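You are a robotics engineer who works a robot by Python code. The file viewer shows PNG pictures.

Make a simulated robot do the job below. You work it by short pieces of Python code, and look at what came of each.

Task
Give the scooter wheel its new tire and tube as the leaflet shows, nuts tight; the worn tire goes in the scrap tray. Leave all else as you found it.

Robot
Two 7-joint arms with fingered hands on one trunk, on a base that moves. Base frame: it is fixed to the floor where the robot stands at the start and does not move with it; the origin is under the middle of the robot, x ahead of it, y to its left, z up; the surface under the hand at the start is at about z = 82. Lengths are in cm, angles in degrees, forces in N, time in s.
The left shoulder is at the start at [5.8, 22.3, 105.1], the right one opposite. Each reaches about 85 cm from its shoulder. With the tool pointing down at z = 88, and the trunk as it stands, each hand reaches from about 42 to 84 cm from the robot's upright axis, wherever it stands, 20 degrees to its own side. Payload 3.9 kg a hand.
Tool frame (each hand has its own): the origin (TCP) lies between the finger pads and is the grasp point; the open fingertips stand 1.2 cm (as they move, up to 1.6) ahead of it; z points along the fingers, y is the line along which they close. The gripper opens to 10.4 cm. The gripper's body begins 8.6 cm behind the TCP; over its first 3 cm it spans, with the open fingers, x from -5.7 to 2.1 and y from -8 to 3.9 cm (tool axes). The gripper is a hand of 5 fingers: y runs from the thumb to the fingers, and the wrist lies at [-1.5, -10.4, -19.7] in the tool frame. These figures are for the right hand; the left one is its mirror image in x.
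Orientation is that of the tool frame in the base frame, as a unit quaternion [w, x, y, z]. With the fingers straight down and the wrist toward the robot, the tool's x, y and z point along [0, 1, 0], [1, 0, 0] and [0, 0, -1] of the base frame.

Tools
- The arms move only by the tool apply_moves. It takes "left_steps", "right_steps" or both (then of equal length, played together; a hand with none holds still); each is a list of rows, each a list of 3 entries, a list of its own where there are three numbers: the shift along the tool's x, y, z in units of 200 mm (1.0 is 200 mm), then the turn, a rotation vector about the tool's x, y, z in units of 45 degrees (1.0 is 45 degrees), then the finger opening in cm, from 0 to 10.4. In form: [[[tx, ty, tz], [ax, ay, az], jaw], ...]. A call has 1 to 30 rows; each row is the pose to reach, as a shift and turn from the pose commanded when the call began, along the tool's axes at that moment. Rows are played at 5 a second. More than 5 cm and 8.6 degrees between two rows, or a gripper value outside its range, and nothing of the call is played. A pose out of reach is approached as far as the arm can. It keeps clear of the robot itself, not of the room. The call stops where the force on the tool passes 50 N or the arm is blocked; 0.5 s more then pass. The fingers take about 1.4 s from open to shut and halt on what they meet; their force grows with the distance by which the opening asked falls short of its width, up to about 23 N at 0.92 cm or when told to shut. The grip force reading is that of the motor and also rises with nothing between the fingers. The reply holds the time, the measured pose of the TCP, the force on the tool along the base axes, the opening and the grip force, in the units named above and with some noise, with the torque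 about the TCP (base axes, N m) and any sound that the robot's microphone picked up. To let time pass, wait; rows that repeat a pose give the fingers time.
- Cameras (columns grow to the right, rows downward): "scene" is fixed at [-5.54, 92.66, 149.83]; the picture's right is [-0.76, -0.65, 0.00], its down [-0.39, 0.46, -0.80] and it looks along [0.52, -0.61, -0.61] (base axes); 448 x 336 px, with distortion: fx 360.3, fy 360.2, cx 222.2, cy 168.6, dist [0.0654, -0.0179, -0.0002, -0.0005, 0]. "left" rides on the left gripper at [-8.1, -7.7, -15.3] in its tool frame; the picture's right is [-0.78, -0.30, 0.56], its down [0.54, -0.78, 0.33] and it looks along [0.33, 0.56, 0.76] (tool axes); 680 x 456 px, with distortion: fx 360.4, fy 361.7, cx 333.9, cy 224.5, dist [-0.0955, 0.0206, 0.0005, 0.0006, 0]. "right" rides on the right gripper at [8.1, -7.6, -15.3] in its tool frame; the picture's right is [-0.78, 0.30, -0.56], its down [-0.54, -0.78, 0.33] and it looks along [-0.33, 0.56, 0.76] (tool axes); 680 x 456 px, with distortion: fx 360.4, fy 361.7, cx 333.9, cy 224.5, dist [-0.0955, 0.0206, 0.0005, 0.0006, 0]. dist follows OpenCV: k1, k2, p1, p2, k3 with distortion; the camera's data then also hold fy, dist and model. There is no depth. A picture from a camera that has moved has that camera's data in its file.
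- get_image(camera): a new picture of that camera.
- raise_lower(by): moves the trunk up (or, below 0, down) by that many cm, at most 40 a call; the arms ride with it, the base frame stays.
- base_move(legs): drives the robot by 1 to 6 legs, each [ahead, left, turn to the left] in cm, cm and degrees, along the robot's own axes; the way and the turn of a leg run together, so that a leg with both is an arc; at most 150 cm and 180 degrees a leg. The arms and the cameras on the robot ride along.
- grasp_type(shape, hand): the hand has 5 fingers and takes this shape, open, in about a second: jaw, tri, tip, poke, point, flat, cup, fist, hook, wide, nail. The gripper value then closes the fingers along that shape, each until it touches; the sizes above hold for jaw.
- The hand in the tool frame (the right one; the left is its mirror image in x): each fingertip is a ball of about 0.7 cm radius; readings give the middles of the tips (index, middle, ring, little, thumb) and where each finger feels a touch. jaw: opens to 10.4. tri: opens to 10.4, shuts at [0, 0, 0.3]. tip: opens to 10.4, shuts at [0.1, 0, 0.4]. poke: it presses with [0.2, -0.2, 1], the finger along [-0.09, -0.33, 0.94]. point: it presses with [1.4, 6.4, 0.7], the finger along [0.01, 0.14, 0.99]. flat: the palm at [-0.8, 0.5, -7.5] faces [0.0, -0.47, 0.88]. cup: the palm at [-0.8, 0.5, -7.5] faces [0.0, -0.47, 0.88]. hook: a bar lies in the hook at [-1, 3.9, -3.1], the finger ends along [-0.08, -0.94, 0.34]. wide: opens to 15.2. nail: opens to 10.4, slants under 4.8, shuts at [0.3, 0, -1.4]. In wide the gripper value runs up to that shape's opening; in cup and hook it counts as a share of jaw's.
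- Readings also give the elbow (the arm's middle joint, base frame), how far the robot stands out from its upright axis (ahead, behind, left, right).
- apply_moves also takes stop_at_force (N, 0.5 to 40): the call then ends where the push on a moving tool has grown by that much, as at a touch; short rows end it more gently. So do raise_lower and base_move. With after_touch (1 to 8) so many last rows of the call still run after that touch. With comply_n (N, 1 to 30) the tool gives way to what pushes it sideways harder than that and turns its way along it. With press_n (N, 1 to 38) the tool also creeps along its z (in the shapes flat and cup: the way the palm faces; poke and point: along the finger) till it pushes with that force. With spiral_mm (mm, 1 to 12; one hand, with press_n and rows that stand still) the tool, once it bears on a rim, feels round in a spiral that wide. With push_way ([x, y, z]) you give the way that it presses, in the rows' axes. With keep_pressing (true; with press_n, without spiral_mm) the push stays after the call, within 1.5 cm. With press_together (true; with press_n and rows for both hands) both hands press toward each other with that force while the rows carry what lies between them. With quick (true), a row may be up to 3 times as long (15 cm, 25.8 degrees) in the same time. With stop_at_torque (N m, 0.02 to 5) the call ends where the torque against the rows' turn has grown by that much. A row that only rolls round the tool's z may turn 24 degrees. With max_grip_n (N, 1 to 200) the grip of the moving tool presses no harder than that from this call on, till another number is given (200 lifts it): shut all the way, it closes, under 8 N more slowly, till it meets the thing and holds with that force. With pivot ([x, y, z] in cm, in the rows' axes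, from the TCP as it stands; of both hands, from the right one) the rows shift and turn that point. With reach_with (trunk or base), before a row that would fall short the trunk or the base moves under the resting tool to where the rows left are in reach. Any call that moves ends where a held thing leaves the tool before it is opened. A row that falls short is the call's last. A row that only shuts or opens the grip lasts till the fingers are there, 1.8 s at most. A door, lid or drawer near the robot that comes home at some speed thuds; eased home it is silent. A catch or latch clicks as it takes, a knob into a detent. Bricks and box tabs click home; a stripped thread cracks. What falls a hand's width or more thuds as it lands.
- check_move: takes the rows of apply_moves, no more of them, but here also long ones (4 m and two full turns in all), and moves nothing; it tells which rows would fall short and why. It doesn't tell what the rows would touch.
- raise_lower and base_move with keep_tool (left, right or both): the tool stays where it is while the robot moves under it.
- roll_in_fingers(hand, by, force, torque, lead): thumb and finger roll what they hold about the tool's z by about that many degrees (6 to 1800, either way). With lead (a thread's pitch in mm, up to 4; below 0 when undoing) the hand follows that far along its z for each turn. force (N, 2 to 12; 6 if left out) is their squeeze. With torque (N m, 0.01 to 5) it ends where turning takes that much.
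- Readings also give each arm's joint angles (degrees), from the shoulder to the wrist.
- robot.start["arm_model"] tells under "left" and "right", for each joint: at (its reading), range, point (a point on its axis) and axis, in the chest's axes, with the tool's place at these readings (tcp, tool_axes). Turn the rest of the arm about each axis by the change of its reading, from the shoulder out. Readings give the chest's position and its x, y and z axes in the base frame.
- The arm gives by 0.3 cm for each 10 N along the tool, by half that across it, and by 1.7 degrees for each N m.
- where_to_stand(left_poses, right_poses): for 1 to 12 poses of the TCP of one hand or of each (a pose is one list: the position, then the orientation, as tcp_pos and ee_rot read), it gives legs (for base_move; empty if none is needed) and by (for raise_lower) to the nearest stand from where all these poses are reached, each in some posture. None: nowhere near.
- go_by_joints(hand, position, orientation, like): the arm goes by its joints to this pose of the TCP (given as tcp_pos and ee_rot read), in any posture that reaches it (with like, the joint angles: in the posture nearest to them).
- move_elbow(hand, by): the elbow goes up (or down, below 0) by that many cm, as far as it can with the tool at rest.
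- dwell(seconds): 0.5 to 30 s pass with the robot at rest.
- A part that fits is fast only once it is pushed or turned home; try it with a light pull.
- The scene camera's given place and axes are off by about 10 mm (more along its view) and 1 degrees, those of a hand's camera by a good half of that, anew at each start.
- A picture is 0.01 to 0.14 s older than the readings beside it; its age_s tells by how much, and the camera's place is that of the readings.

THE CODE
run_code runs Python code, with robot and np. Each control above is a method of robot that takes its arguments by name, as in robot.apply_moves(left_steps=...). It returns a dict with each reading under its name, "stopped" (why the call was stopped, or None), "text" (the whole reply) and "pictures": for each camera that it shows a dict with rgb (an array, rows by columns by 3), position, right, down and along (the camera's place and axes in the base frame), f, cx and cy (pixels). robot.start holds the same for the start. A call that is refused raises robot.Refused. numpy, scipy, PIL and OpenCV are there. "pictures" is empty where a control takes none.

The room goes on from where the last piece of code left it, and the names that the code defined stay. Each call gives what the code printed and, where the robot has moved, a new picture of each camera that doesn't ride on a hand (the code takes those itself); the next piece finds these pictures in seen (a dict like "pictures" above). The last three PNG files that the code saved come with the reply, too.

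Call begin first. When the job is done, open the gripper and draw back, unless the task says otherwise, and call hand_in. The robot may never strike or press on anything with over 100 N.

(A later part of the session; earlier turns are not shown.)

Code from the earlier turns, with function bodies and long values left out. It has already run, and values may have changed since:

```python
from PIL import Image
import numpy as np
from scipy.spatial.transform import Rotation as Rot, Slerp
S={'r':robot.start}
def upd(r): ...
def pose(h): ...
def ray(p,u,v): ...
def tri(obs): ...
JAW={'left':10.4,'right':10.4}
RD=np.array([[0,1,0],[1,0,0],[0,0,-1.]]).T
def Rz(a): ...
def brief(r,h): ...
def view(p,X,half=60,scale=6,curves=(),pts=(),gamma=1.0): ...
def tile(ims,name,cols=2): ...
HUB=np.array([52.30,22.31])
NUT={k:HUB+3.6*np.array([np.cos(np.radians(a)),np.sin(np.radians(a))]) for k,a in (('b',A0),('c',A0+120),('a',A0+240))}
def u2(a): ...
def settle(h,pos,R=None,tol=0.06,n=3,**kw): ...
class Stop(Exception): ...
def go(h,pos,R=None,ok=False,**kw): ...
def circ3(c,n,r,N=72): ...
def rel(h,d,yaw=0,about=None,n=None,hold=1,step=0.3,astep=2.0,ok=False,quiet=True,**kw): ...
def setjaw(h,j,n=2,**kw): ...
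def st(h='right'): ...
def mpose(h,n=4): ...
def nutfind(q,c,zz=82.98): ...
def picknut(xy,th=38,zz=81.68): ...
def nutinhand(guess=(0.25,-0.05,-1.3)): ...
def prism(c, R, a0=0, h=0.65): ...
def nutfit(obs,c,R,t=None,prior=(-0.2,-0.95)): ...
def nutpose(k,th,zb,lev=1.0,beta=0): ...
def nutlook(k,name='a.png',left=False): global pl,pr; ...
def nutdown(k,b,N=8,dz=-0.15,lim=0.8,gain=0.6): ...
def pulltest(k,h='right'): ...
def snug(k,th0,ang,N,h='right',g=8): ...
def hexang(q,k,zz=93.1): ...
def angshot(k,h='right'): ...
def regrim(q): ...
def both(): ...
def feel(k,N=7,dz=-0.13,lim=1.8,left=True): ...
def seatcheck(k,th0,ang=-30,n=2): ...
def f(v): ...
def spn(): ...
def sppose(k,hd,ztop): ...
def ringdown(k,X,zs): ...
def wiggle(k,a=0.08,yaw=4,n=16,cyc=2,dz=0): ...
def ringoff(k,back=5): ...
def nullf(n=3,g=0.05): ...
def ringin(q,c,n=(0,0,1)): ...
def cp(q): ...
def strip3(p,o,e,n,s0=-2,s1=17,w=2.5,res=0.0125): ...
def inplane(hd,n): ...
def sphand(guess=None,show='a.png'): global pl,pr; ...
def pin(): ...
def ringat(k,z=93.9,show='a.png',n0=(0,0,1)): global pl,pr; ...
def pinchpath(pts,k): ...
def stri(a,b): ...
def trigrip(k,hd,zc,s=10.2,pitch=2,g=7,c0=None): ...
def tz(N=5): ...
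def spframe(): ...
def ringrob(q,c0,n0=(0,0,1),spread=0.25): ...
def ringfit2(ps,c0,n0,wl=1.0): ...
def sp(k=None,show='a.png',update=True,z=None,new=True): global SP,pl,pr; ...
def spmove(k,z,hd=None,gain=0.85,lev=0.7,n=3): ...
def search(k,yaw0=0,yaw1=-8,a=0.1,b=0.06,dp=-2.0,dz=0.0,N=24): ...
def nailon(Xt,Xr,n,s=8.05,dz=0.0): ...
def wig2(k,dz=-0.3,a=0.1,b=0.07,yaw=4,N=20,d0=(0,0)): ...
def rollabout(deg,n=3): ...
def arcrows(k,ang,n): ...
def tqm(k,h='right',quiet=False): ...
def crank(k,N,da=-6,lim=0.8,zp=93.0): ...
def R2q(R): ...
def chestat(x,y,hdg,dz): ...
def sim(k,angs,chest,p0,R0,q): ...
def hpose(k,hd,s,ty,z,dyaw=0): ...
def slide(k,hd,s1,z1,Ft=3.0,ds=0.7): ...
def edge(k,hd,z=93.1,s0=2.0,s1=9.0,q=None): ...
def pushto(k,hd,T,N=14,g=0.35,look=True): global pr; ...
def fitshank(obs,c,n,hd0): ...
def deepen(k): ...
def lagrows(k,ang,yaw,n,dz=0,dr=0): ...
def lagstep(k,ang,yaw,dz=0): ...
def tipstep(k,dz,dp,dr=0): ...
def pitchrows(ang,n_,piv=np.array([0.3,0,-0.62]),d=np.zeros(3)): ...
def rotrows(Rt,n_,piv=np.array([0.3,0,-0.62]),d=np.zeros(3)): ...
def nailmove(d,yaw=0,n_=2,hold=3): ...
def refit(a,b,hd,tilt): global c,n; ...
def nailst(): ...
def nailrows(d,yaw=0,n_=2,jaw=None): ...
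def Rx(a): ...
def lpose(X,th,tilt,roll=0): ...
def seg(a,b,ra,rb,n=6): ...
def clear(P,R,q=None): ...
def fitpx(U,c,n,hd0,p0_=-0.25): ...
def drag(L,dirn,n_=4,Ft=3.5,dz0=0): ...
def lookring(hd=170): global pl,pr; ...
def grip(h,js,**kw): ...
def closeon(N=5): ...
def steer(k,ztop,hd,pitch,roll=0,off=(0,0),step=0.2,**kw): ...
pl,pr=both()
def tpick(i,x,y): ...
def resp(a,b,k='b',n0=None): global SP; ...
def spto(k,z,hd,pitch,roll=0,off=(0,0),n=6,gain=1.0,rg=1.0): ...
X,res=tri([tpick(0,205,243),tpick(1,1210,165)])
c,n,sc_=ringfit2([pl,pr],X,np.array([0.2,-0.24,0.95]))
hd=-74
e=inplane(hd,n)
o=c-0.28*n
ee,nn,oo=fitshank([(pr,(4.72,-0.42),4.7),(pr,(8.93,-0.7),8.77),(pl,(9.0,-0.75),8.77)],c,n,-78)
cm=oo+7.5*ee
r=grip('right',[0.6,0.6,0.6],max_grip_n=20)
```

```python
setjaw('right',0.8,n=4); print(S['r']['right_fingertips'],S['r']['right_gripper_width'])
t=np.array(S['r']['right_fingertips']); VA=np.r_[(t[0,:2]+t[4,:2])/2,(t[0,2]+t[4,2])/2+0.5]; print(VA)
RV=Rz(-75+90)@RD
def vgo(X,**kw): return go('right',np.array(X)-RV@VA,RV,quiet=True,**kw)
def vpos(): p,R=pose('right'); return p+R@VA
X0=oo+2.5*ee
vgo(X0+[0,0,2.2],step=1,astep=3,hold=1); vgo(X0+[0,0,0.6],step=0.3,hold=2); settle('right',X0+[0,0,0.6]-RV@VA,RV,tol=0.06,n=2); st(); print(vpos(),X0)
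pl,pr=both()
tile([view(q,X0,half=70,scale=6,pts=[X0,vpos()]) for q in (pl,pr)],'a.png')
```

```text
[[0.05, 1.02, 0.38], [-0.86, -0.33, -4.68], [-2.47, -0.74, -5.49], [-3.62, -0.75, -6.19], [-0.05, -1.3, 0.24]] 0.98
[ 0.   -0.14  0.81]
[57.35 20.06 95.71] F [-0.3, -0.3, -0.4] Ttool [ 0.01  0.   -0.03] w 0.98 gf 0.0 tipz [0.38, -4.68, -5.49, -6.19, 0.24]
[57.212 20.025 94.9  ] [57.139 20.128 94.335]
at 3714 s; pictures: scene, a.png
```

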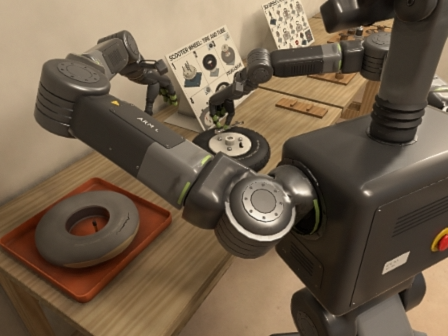

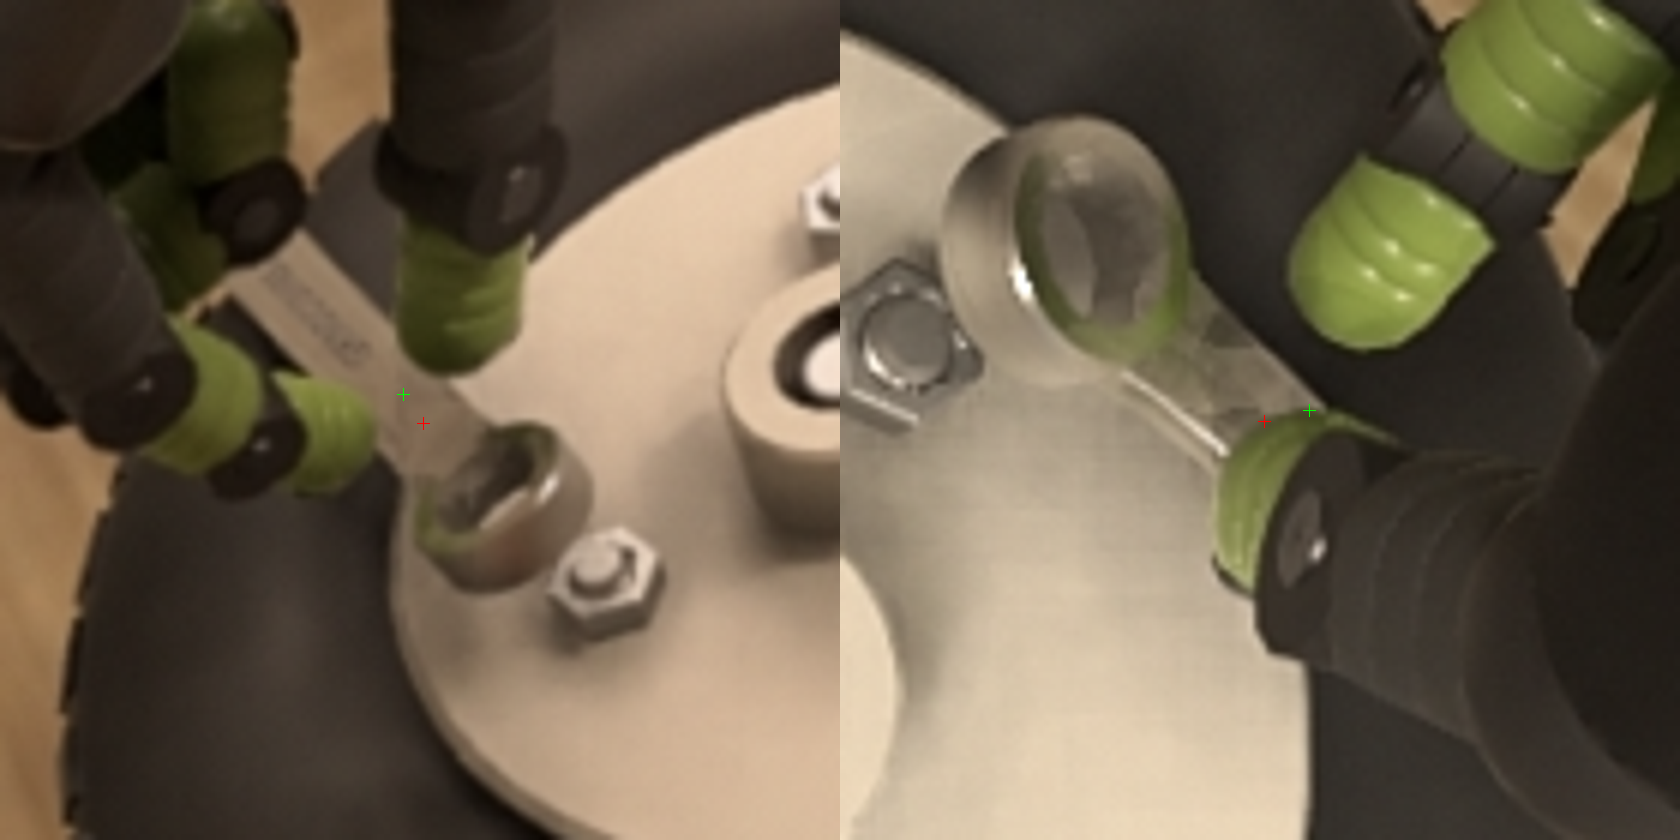

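```python
setjaw('right',0.48,n=5); print(S['r']['right_fingertips'],S['r']['right_gripper_width'])
t=np.array(S['r']['right_fingertips']); hw=(t[0,1]-t[4,1])/2; VA=np.r_[(t[0,:2]+t[4,:2])/2,(t[0,2]+t[4,2])/2+np.sqrt(0.7**2-(hw-0.575)**2)]; print(VA,hw)
X1=np.r_[NUT['b']+2.55*u2(-72.6),93.45]
rel('right',X0+[0,0,0.1]-vpos(),step=0.15,hold=3); print(vpos(),S['r'].get('right_touch'))
rel('right',X0+(X1-X0)*0.5-vpos(),step=0.1,hold=3); print(vpos(),S['r'].get('right_touch'),S['r']['right_mean force'])
def rf(c0,n0=(0,0,1.),k='b',show='a.png',half=50,scale=8):
    global pl,pr,c,n
    pl,pr=both(); c,n,sc_=ringfit2([pl,pr],np.array(c0,float),np.array(n0,float)); d=c[:2]-0.9*n[:2]-NUT[k]; r=S['r']
    print('bottom off ax %.2f lat %.2f z %.2f pitch %.1f roll %.1f sc %.1f'%(d@u2(-72),d@u2(18),c[2],np.degrees(n[:2]@u2(-72)),np.degrees(n[:2]@u2(18)),sc_),'V',vpos().round(2),'F',r['right_mean force'],r.get('right_touch'))
    tile([view(q,c,half=half,scale=scale,curves=[circ3(c,n,0.735),circ3(c,n,1.02),circ3(c-0.9*n,n,1.02)]) for q in (pl,pr)],show)
rf((56.35,22.65,94.65),(0.1,-0.15,1))
```

```text
[[0.15, 0.83, 0.44], [-0.9, -0.46, -4.67], [-2.46, -0.69, -5.71], [-3.62, -0.75, -6.19], [0.03, -1.03, 0.23]] 0.44
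[ 0.09  -0.1    0.938] 0.9299999999999999
[57.187 20.263 94.532] None
[56.907 20.133 93.832] None [0.02, -0.23, -0.29]
bottom off ax 0.28 lat 0.45 z 94.62 pitch 9.6 roll 6.4 sc 20.9 V [56.91 20.13 93.85] F [-0.11, -0.15, -0.4] None
at 3724 s; pictures: scene, a.png
```

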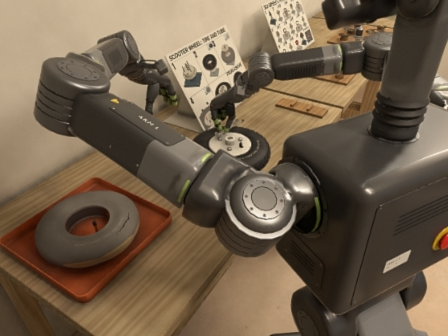

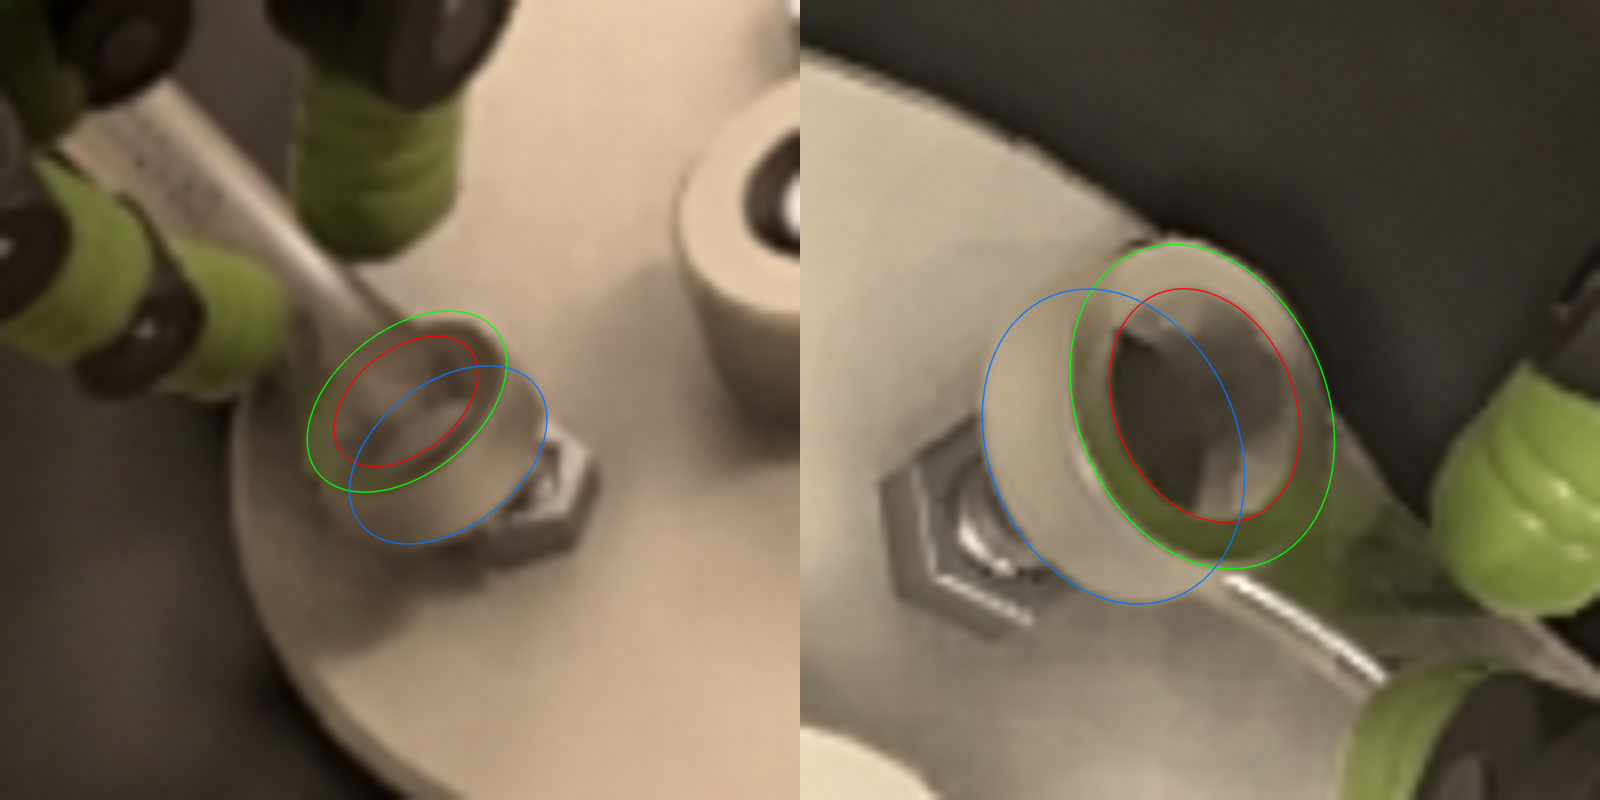

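```python
rel('right',np.r_[-0.33*u2(18)-0.18*u2(-72),-0.3],step=0.08,hold=3,stop_at_force=2.5,ok=True)
rf((56.05,22.7,94.25),(0.05,-0.1,1))
```

```text
bottom off ax 0.19 lat 0.25 z 93.95 pitch 6.5 roll 4.8 sc 21.6 V [56.56 20.06 93.46] F [0.1, -0.4, 0.21] None
at 3730 s; pictures: scene, a.png
```

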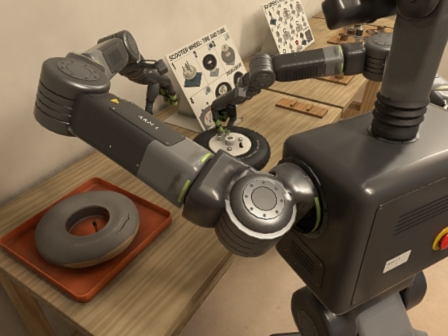

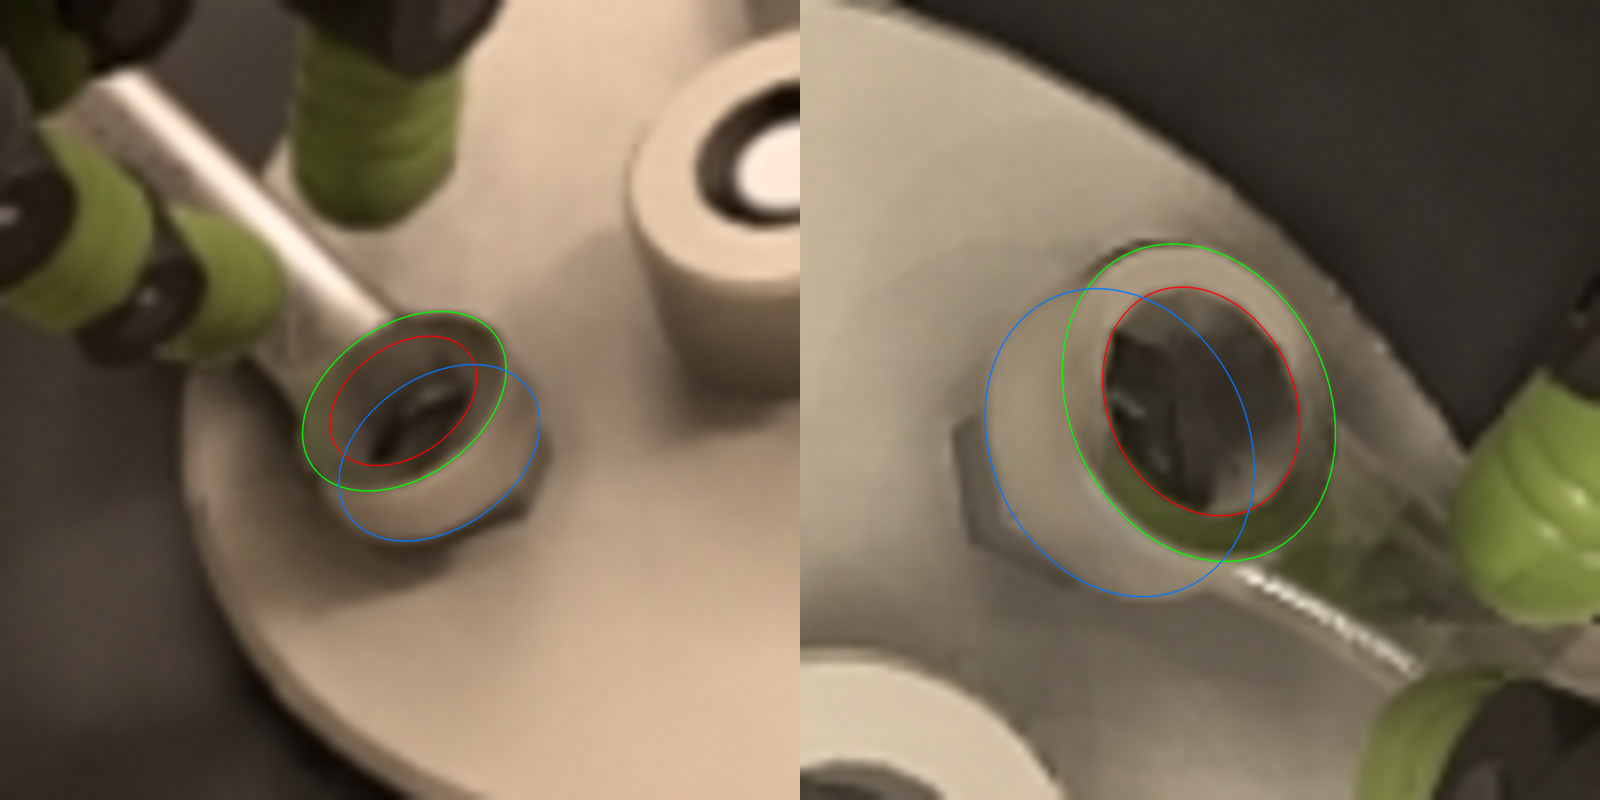

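```python
def vpress(F=2.5,N=6):
    for i in range(N):
        fz=S['r']['right_mean force'][2]
        if abs(fz-F)<0.6: break
        rel('right',[0,0,np.clip((fz-F)*0.035,-0.07,0.07)],n=1,hold=3)
    print('press',vpos().round(2),S['r']['right_mean force'],S['r'].get('right_touch'))
vpress(2.0)
rel('right',np.r_[-0.16*u2(18)-0.2*u2(-72),-0.02],step=0.05,hold=3)
rf((55.95,22.8,93.9),(0.0,-0.05,1))
```

```text
press [56.5  20.21 93.26] [0.43, -0.17, 1.6] [[0.18, 0.85, 1.04], None, None, None, None]
bottom off ax 0.07 lat 0.11 z 93.91 pitch 3.7 roll 9.4 sc 20.4 V [56.43 20.26 93.36] F [0.74, 0.2, 1.05] [[0.12, 0.83, 0.95], None, None, None, None]
at 3741 s; pictures: scene, a.png
```

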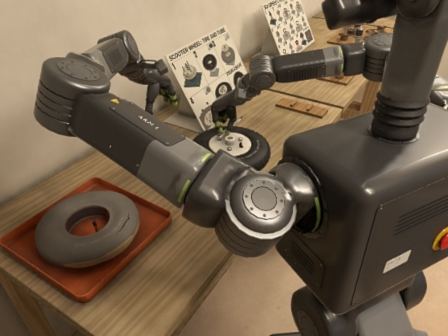

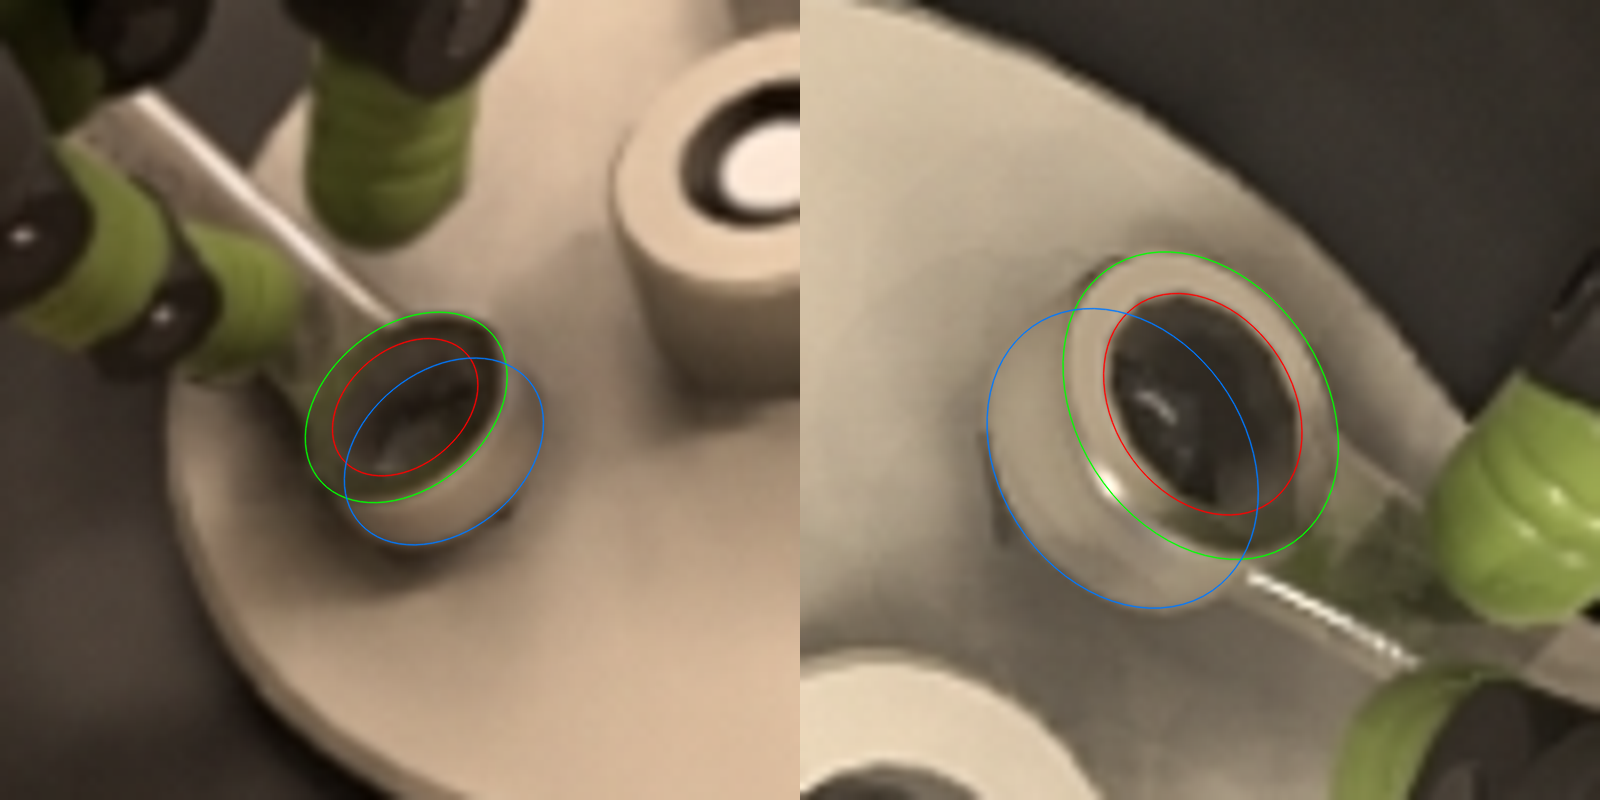

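```python
def vpath(pts):
    """pts: (ax,lat,dz,roll deg about the shank through the V)"""
    p0,R0=pose('right'); v0=vpos(); rows=[]; e3=np.r_[u2(-72),0]; f3=np.r_[u2(18),0]
    for a,l,dz,ro in pts:
        Q=Rot.from_rotvec(e3*np.radians(ro)).as_matrix(); pk=v0+Q@(p0-v0)+a*e3+l*f3+[0,0,dz]
        rows.append([list(R0.T@(pk-p0)/20),list(R0.T@e3*ro/45),float(JAW['right'])])
    r=upd(robot.apply_moves(right_steps=rows+[rows[-1]]*3))
    if r['stopped']: brief(r,'right'); raise Stop(r['stopped'])
    print(vpos().round(2),r['right_mean force'],r.get('right_touch'))
vpath([(-0.03,-0.04,-0.01,0),(-0.06,-0.08,-0.02,0),(-0.09,-0.12,-0.03,0)])
# positive roll about the handle direction lifts the index side
vpath([(0,0,-0.025*i,1.5*i) for i in range(1,7)])
rf((55.9,22.8,93.8),(0.0,-0.05,1))
```

```text
[56.25 20.32 93.25] [0.6, -0.28, 2.33] [[0.14, 0.78, 0.96], None, None, None, None]
[56.09 20.34 93.21] [1.22, -0.01, 1.99] [[0.18, 0.68, 0.94], None, None, None, None]
bottom off ax 0.01 lat 0.10 z 93.82 pitch 5.9 roll 8.0 sc 20.5 V [56.09 20.34 93.2 ] F [1.11, -0.38, 2.48] [[0.06, 0.67, 0.88], None, None, None, None]
at 3748 s; pictures: scene, a.png
```

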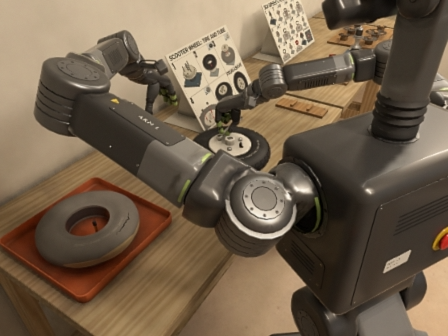

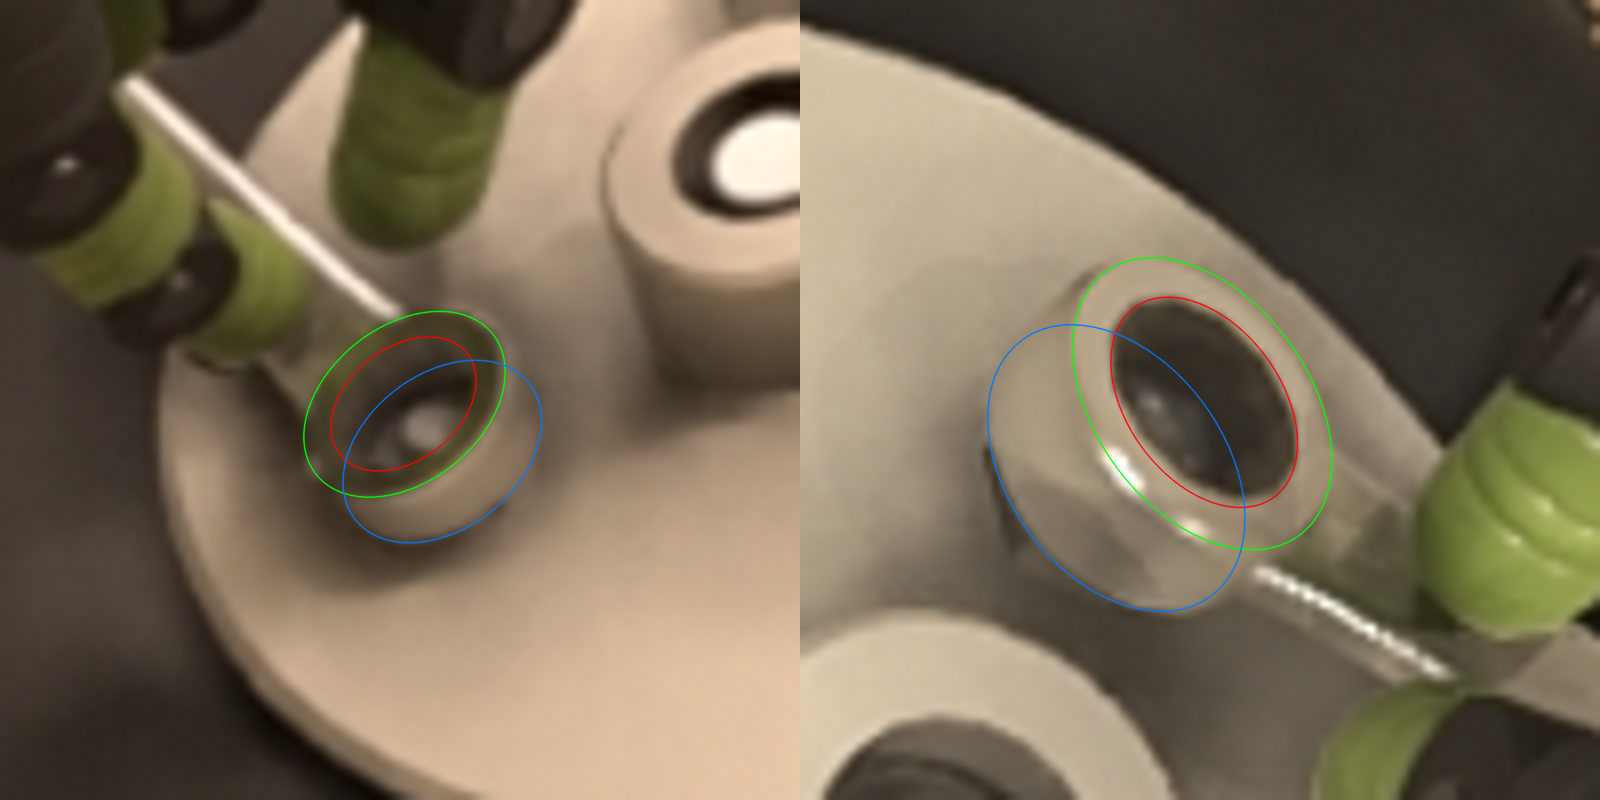

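```python
hd=-72; e=inplane(hd,n); o=c-0.28*n; f_=np.cross(n,e)
Image.fromarray(np.vstack([strip3(pr,o,e,n),strip3(pl,o,e,n)])).save('b.png'); print(c)
t=np.array(S['r']['right_fingertips']); p,R=pose('right'); print([ (p+R@t[i]).round(2) for i in (0,4)])
for i in (0,4):
    d=(p+R@t[i]+pr['reg'])-c; print(d[:2]@u2(-72),d[:2]@u2(18),d[2])
```

```text
[56.109 22.786 93.815]
[array([56.97, 20.54, 93.89]), array([55.12, 20.  , 93.76])]
2.4444199757696325 0.10169992320050822 0.07453315382306869
2.3846240058687913 -1.8197202813545916 -0.05763658367781943
at 3748 s; pictures: b.png
```

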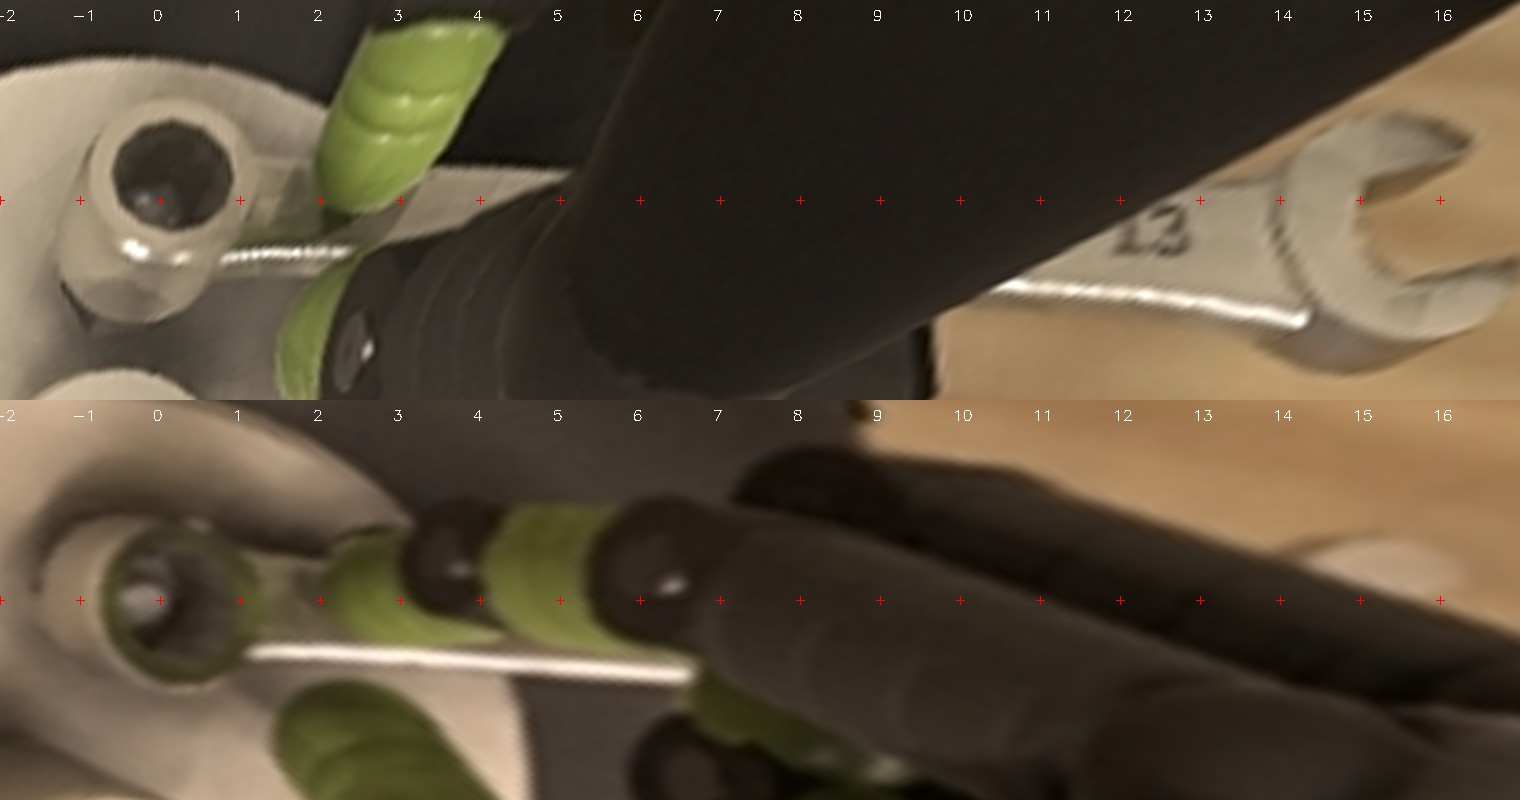

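```python
pts=[(0.12*np.sin(2*np.pi*i/6)*min(1,(19-i)/3),-0.36*min(1,i/14),-0.06*i/18,0) for i in range(1,19)]
vpath(pts)
rf((55.9,22.8,93.7),(0.0,-0.05,1))
```

```text
[56.02 20.21 93.21] [4.96, 1.26, 3.42] [[0.09, 1.13, 1.06], None, None, None, None]
bottom off ax 0.03 lat 0.03 z 93.84 pitch 4.7 roll 8.0 sc 20.4 V [56.04 20.16 93.24] F [5.35, 0.2, 3.77] [[0.26, 1.09, 1.2], None, None, None, None]
at 3756 s; pictures: scene, a.png
```

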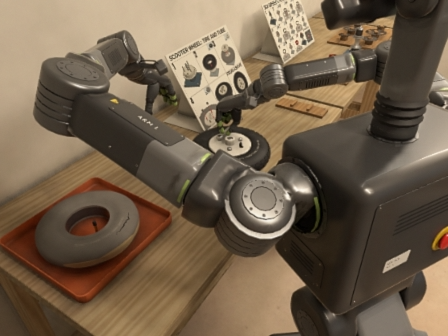

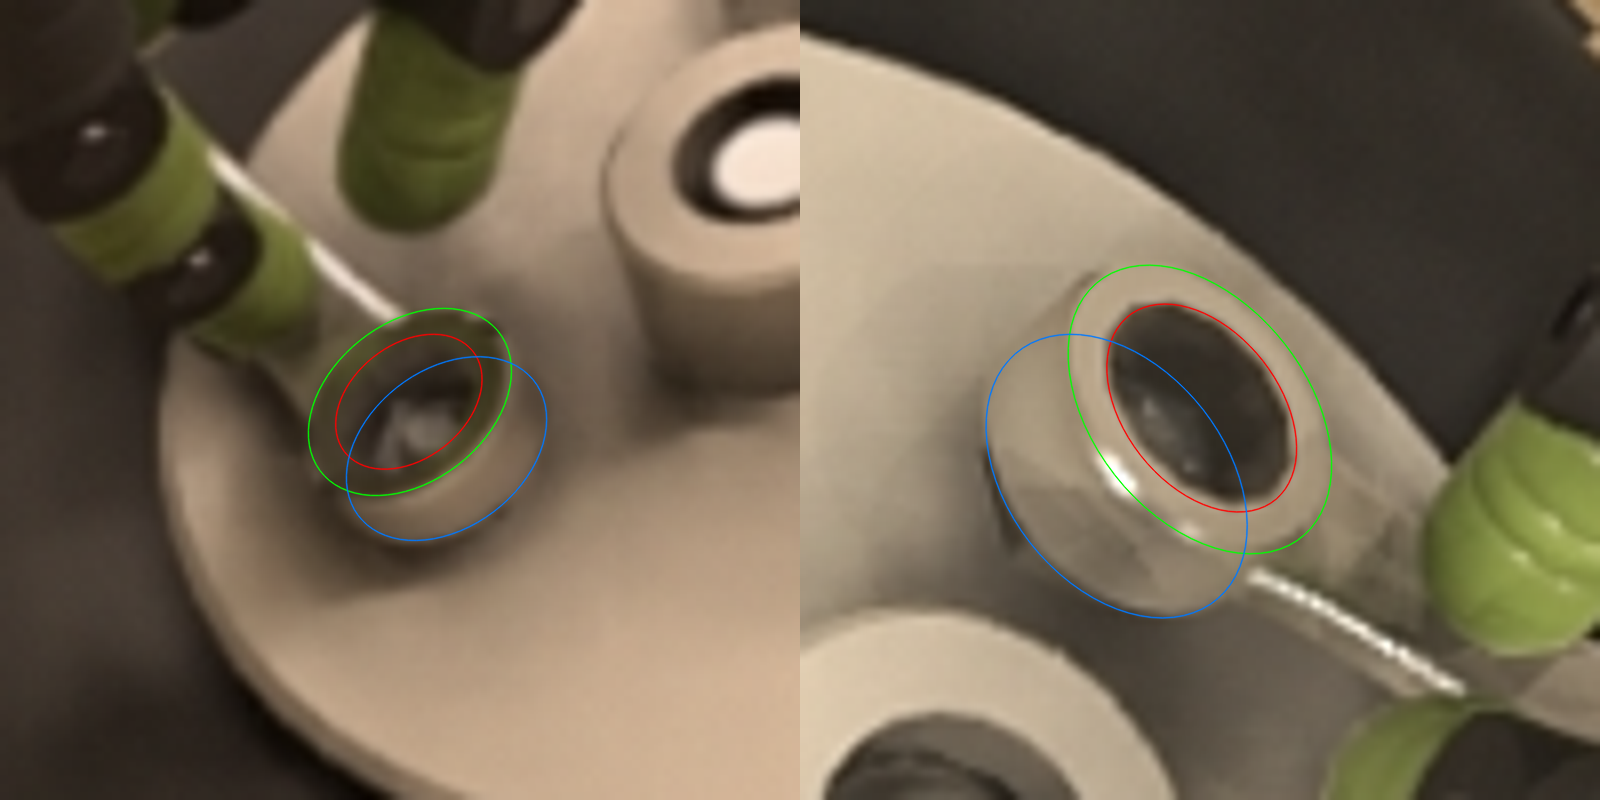

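```python
vpath([(0,0.1*i,0.02*i,0) for i in range(1,4)])
vpath([(0,0,0.08*i,0) for i in range(1,5)])
rf((56.0,22.8,93.9),(0.1,-0.05,1))
```

```text
[56.1  20.35 93.19] [3.82, 0.13, 3.93] [[0.4, 0.92, 1.08], None, None, None, None]
[56.12 20.39 93.37] [-0.06, 0.02, 0.12] None
bottom off ax 0.06 lat 0.02 z 93.87 pitch 4.8 roll 5.1 sc 21.3 V [56.13 20.4  93.38] F [0.24, -0.06, -0.07] None
at 3764 s; pictures: scene, a.png
```

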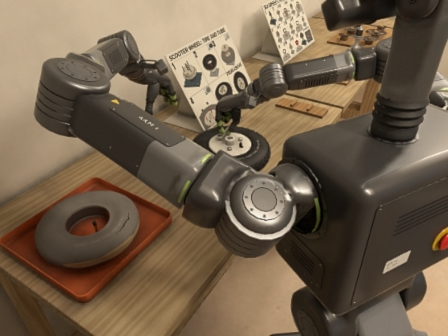

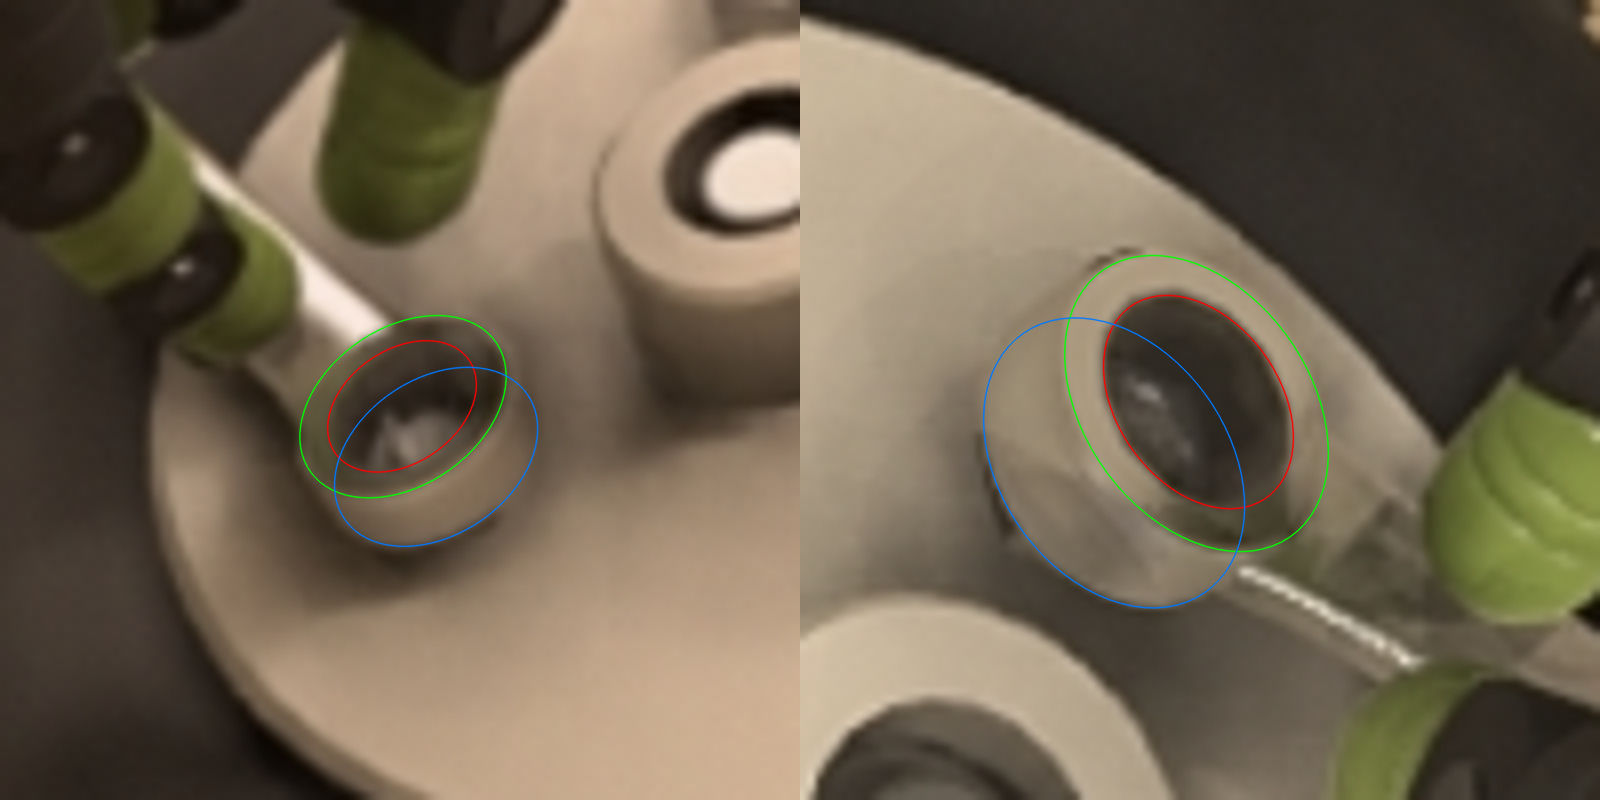

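```python
rel('right',[0,0,0.5],step=0.15,hold=1)
RV=Rot.from_rotvec(np.r_[u2(-72),0]*np.radians(6)).as_matrix()@Rz(-74+90)@RD
vgo(np.r_[c[:2]+7.0*u2(-74.5),93.8],step=0.5,hold=2)
rf(c,n,half=36,scale=11)
hd=-72; e=inplane(hd,n); o=c-0.28*n; f_=np.cross(n,e)
Image.fromarray(np.vstack([strip3(pr,o,e,n),strip3(pl,o,e,n)])).save('b.png'); print(c)
Image.fromarray(view(pr,c,half=36,scale=14,gamma=0.6)).save('c.png')
```

```text
bottom off ax 0.01 lat -0.04 z 93.97 pitch 4.8 roll 5.9 sc 22.9 V [57.88 16.03 93.78] F [0.63, 0.04, -0.3] None
[55.945 22.753 93.968]
at 3772 s; pictures: scene, a.png, b.png, c.png
```

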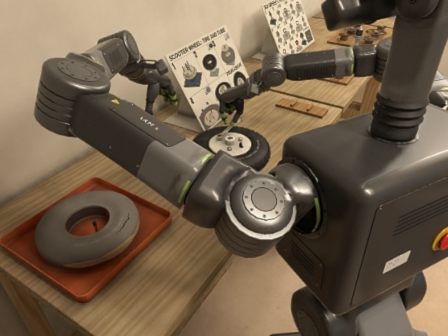

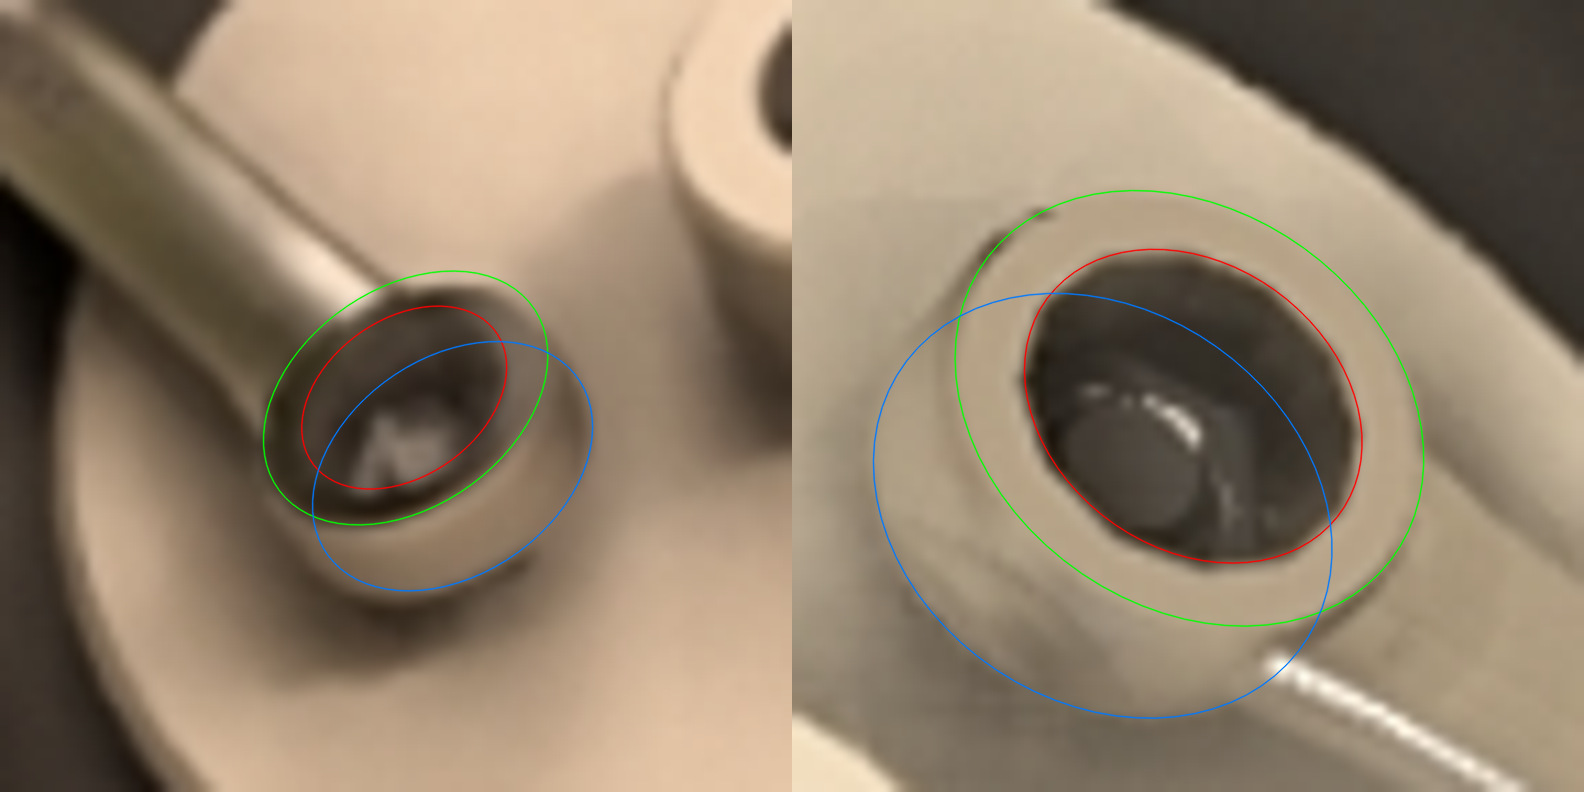

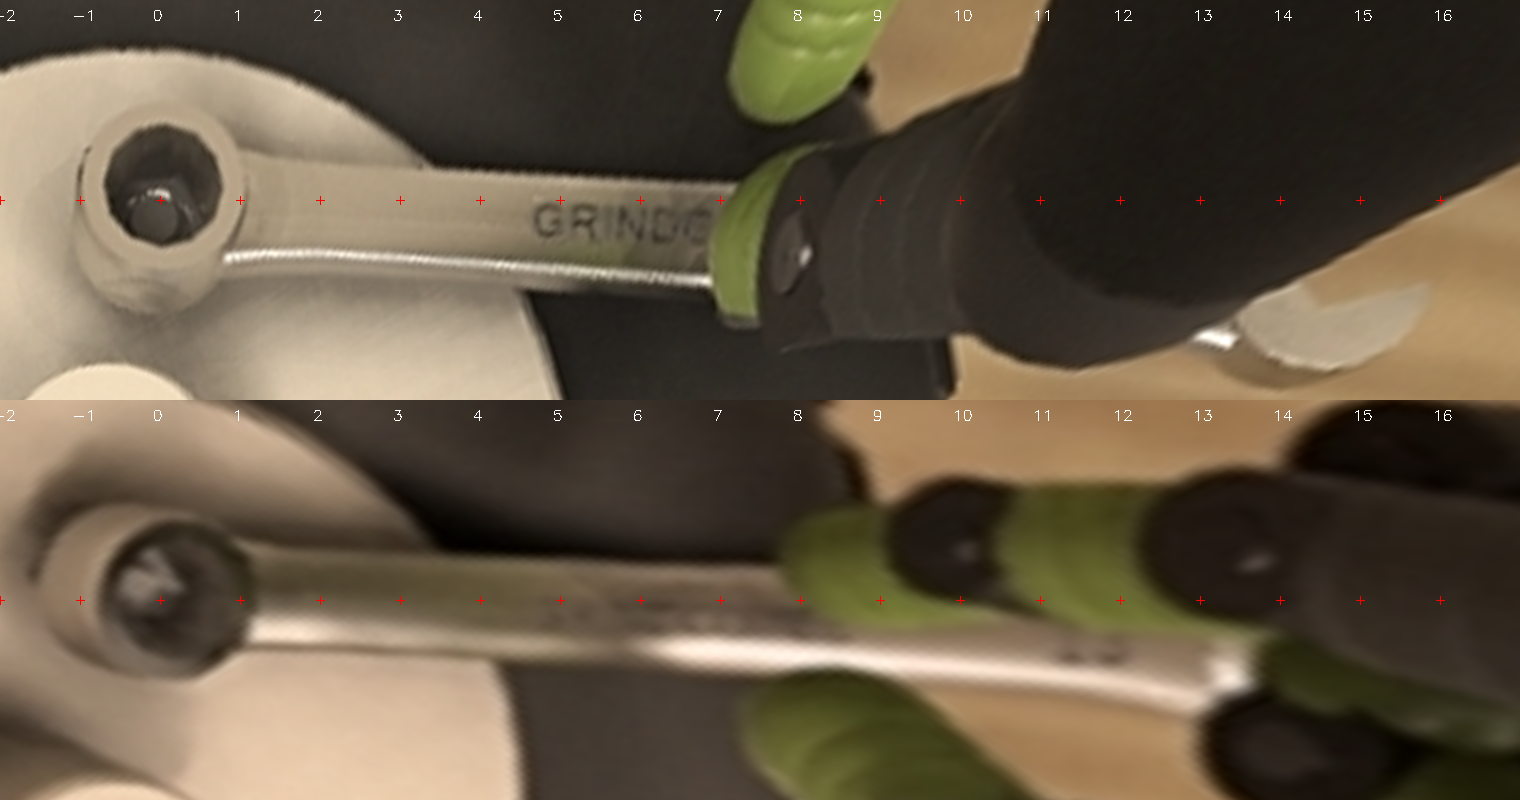

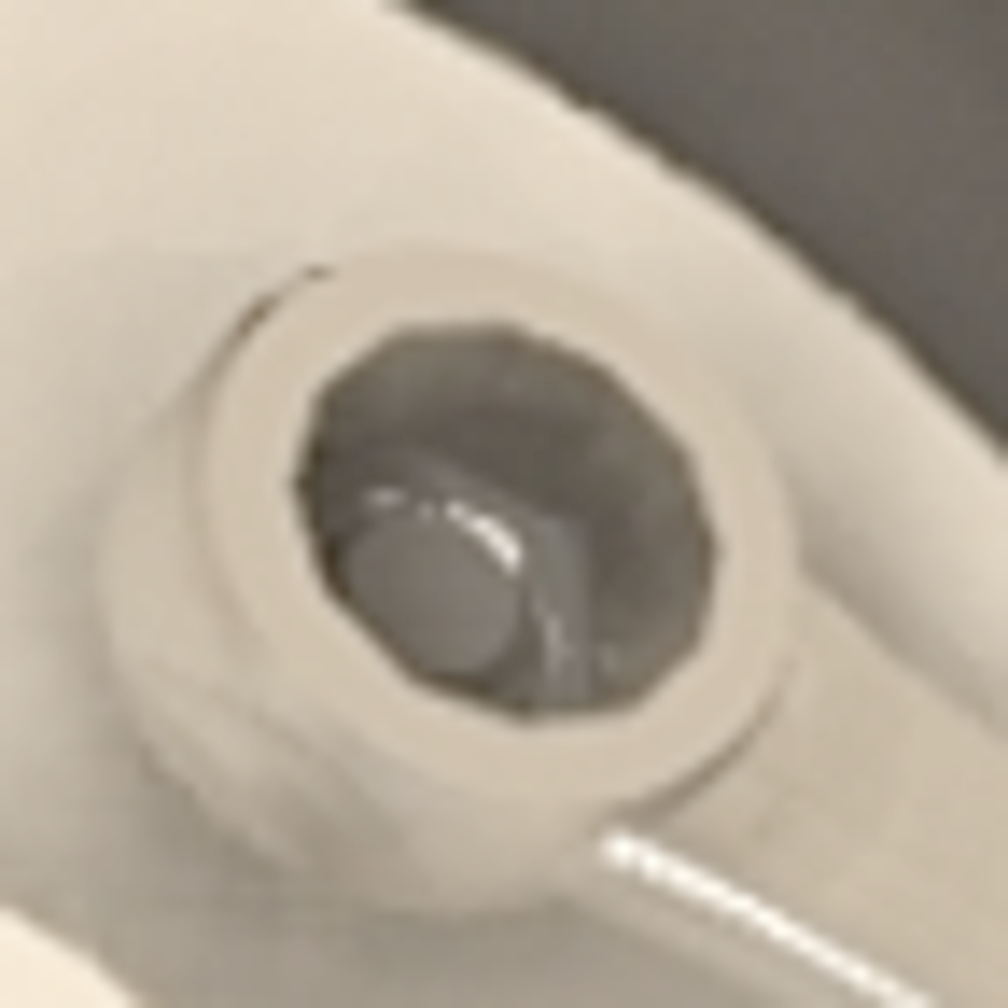

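```python
XS=np.r_[c[:2]+5.3*u2(-74.8)-pr['reg'][:2],93.2]
vgo(XS+[0,0,0.4],step=0.4,hold=2); rel('right',XS+[0,0,0.3]-vpos(),n=1,hold=3); print(vpos(),XS)
rel('right',[0,0,-0.25],step=0.07,hold=3); vpress(2.2)
for i in range(2):
    vpath([(0,0.07*j,0,0) for j in (1,2,3)])
rf(c,n,half=36,scale=11); print(edge('b',-72,z=93.3,s0=1.8,s1=4.5))
```

```text
[57.251 17.823 93.497] [57.285 17.662 93.2  ]
press [57.23 17.68 93.07] [-0.21, -0.34, 1.69] [[0.09, 0.46, 0.79], None, None, None, [0.11, -0.15, 0.64]]
[57.49 17.86 92.99] [-1.36, -0.27, 2.98] [None, None, None, None, [0.1, -0.49, 0.81]]
right t 3789.1 pos [57.73, 17.67, 94.1] q [0.028, 0.601, 0.797, 0.044] F [-0.3, -1.0, 2.3] T [0.0, 0.01, 0.0] w 0.66 gf 0.0 stop stopped in row 4 (right hand): the held thing left the tool; the commanded pose is now the measured one
   >> right_touch: [-, -, -, -, [0.02, -0.81, 0.84]]
   >> right joints allow a turn about the tool's z of: [140.0, -90.0]
   >> stopped in row 4 (right hand): the held thing left the tool; the commanded pose is now the measured one
Traceback (most recent call last):
  File "code372", line 5, in <module>
    vpath([(0,0.07*j,0,0) for j in (1,2,3)])
    ~~~~~^^^^^^^^^^^^^^^^^^^^^^^^^^^^^^^^^^^
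  File "code367", line 8, in vpath
    if r['stopped']: brief(r,'right'); raise Stop(r['stopped'])
                                       ^^^^^^^^^^^^^^^^^^^^^^^^
Stop: stopped in row 4 (right hand): the held thing left the tool; the commanded pose is now the measured one
at 3789 s; pictures: scene
```

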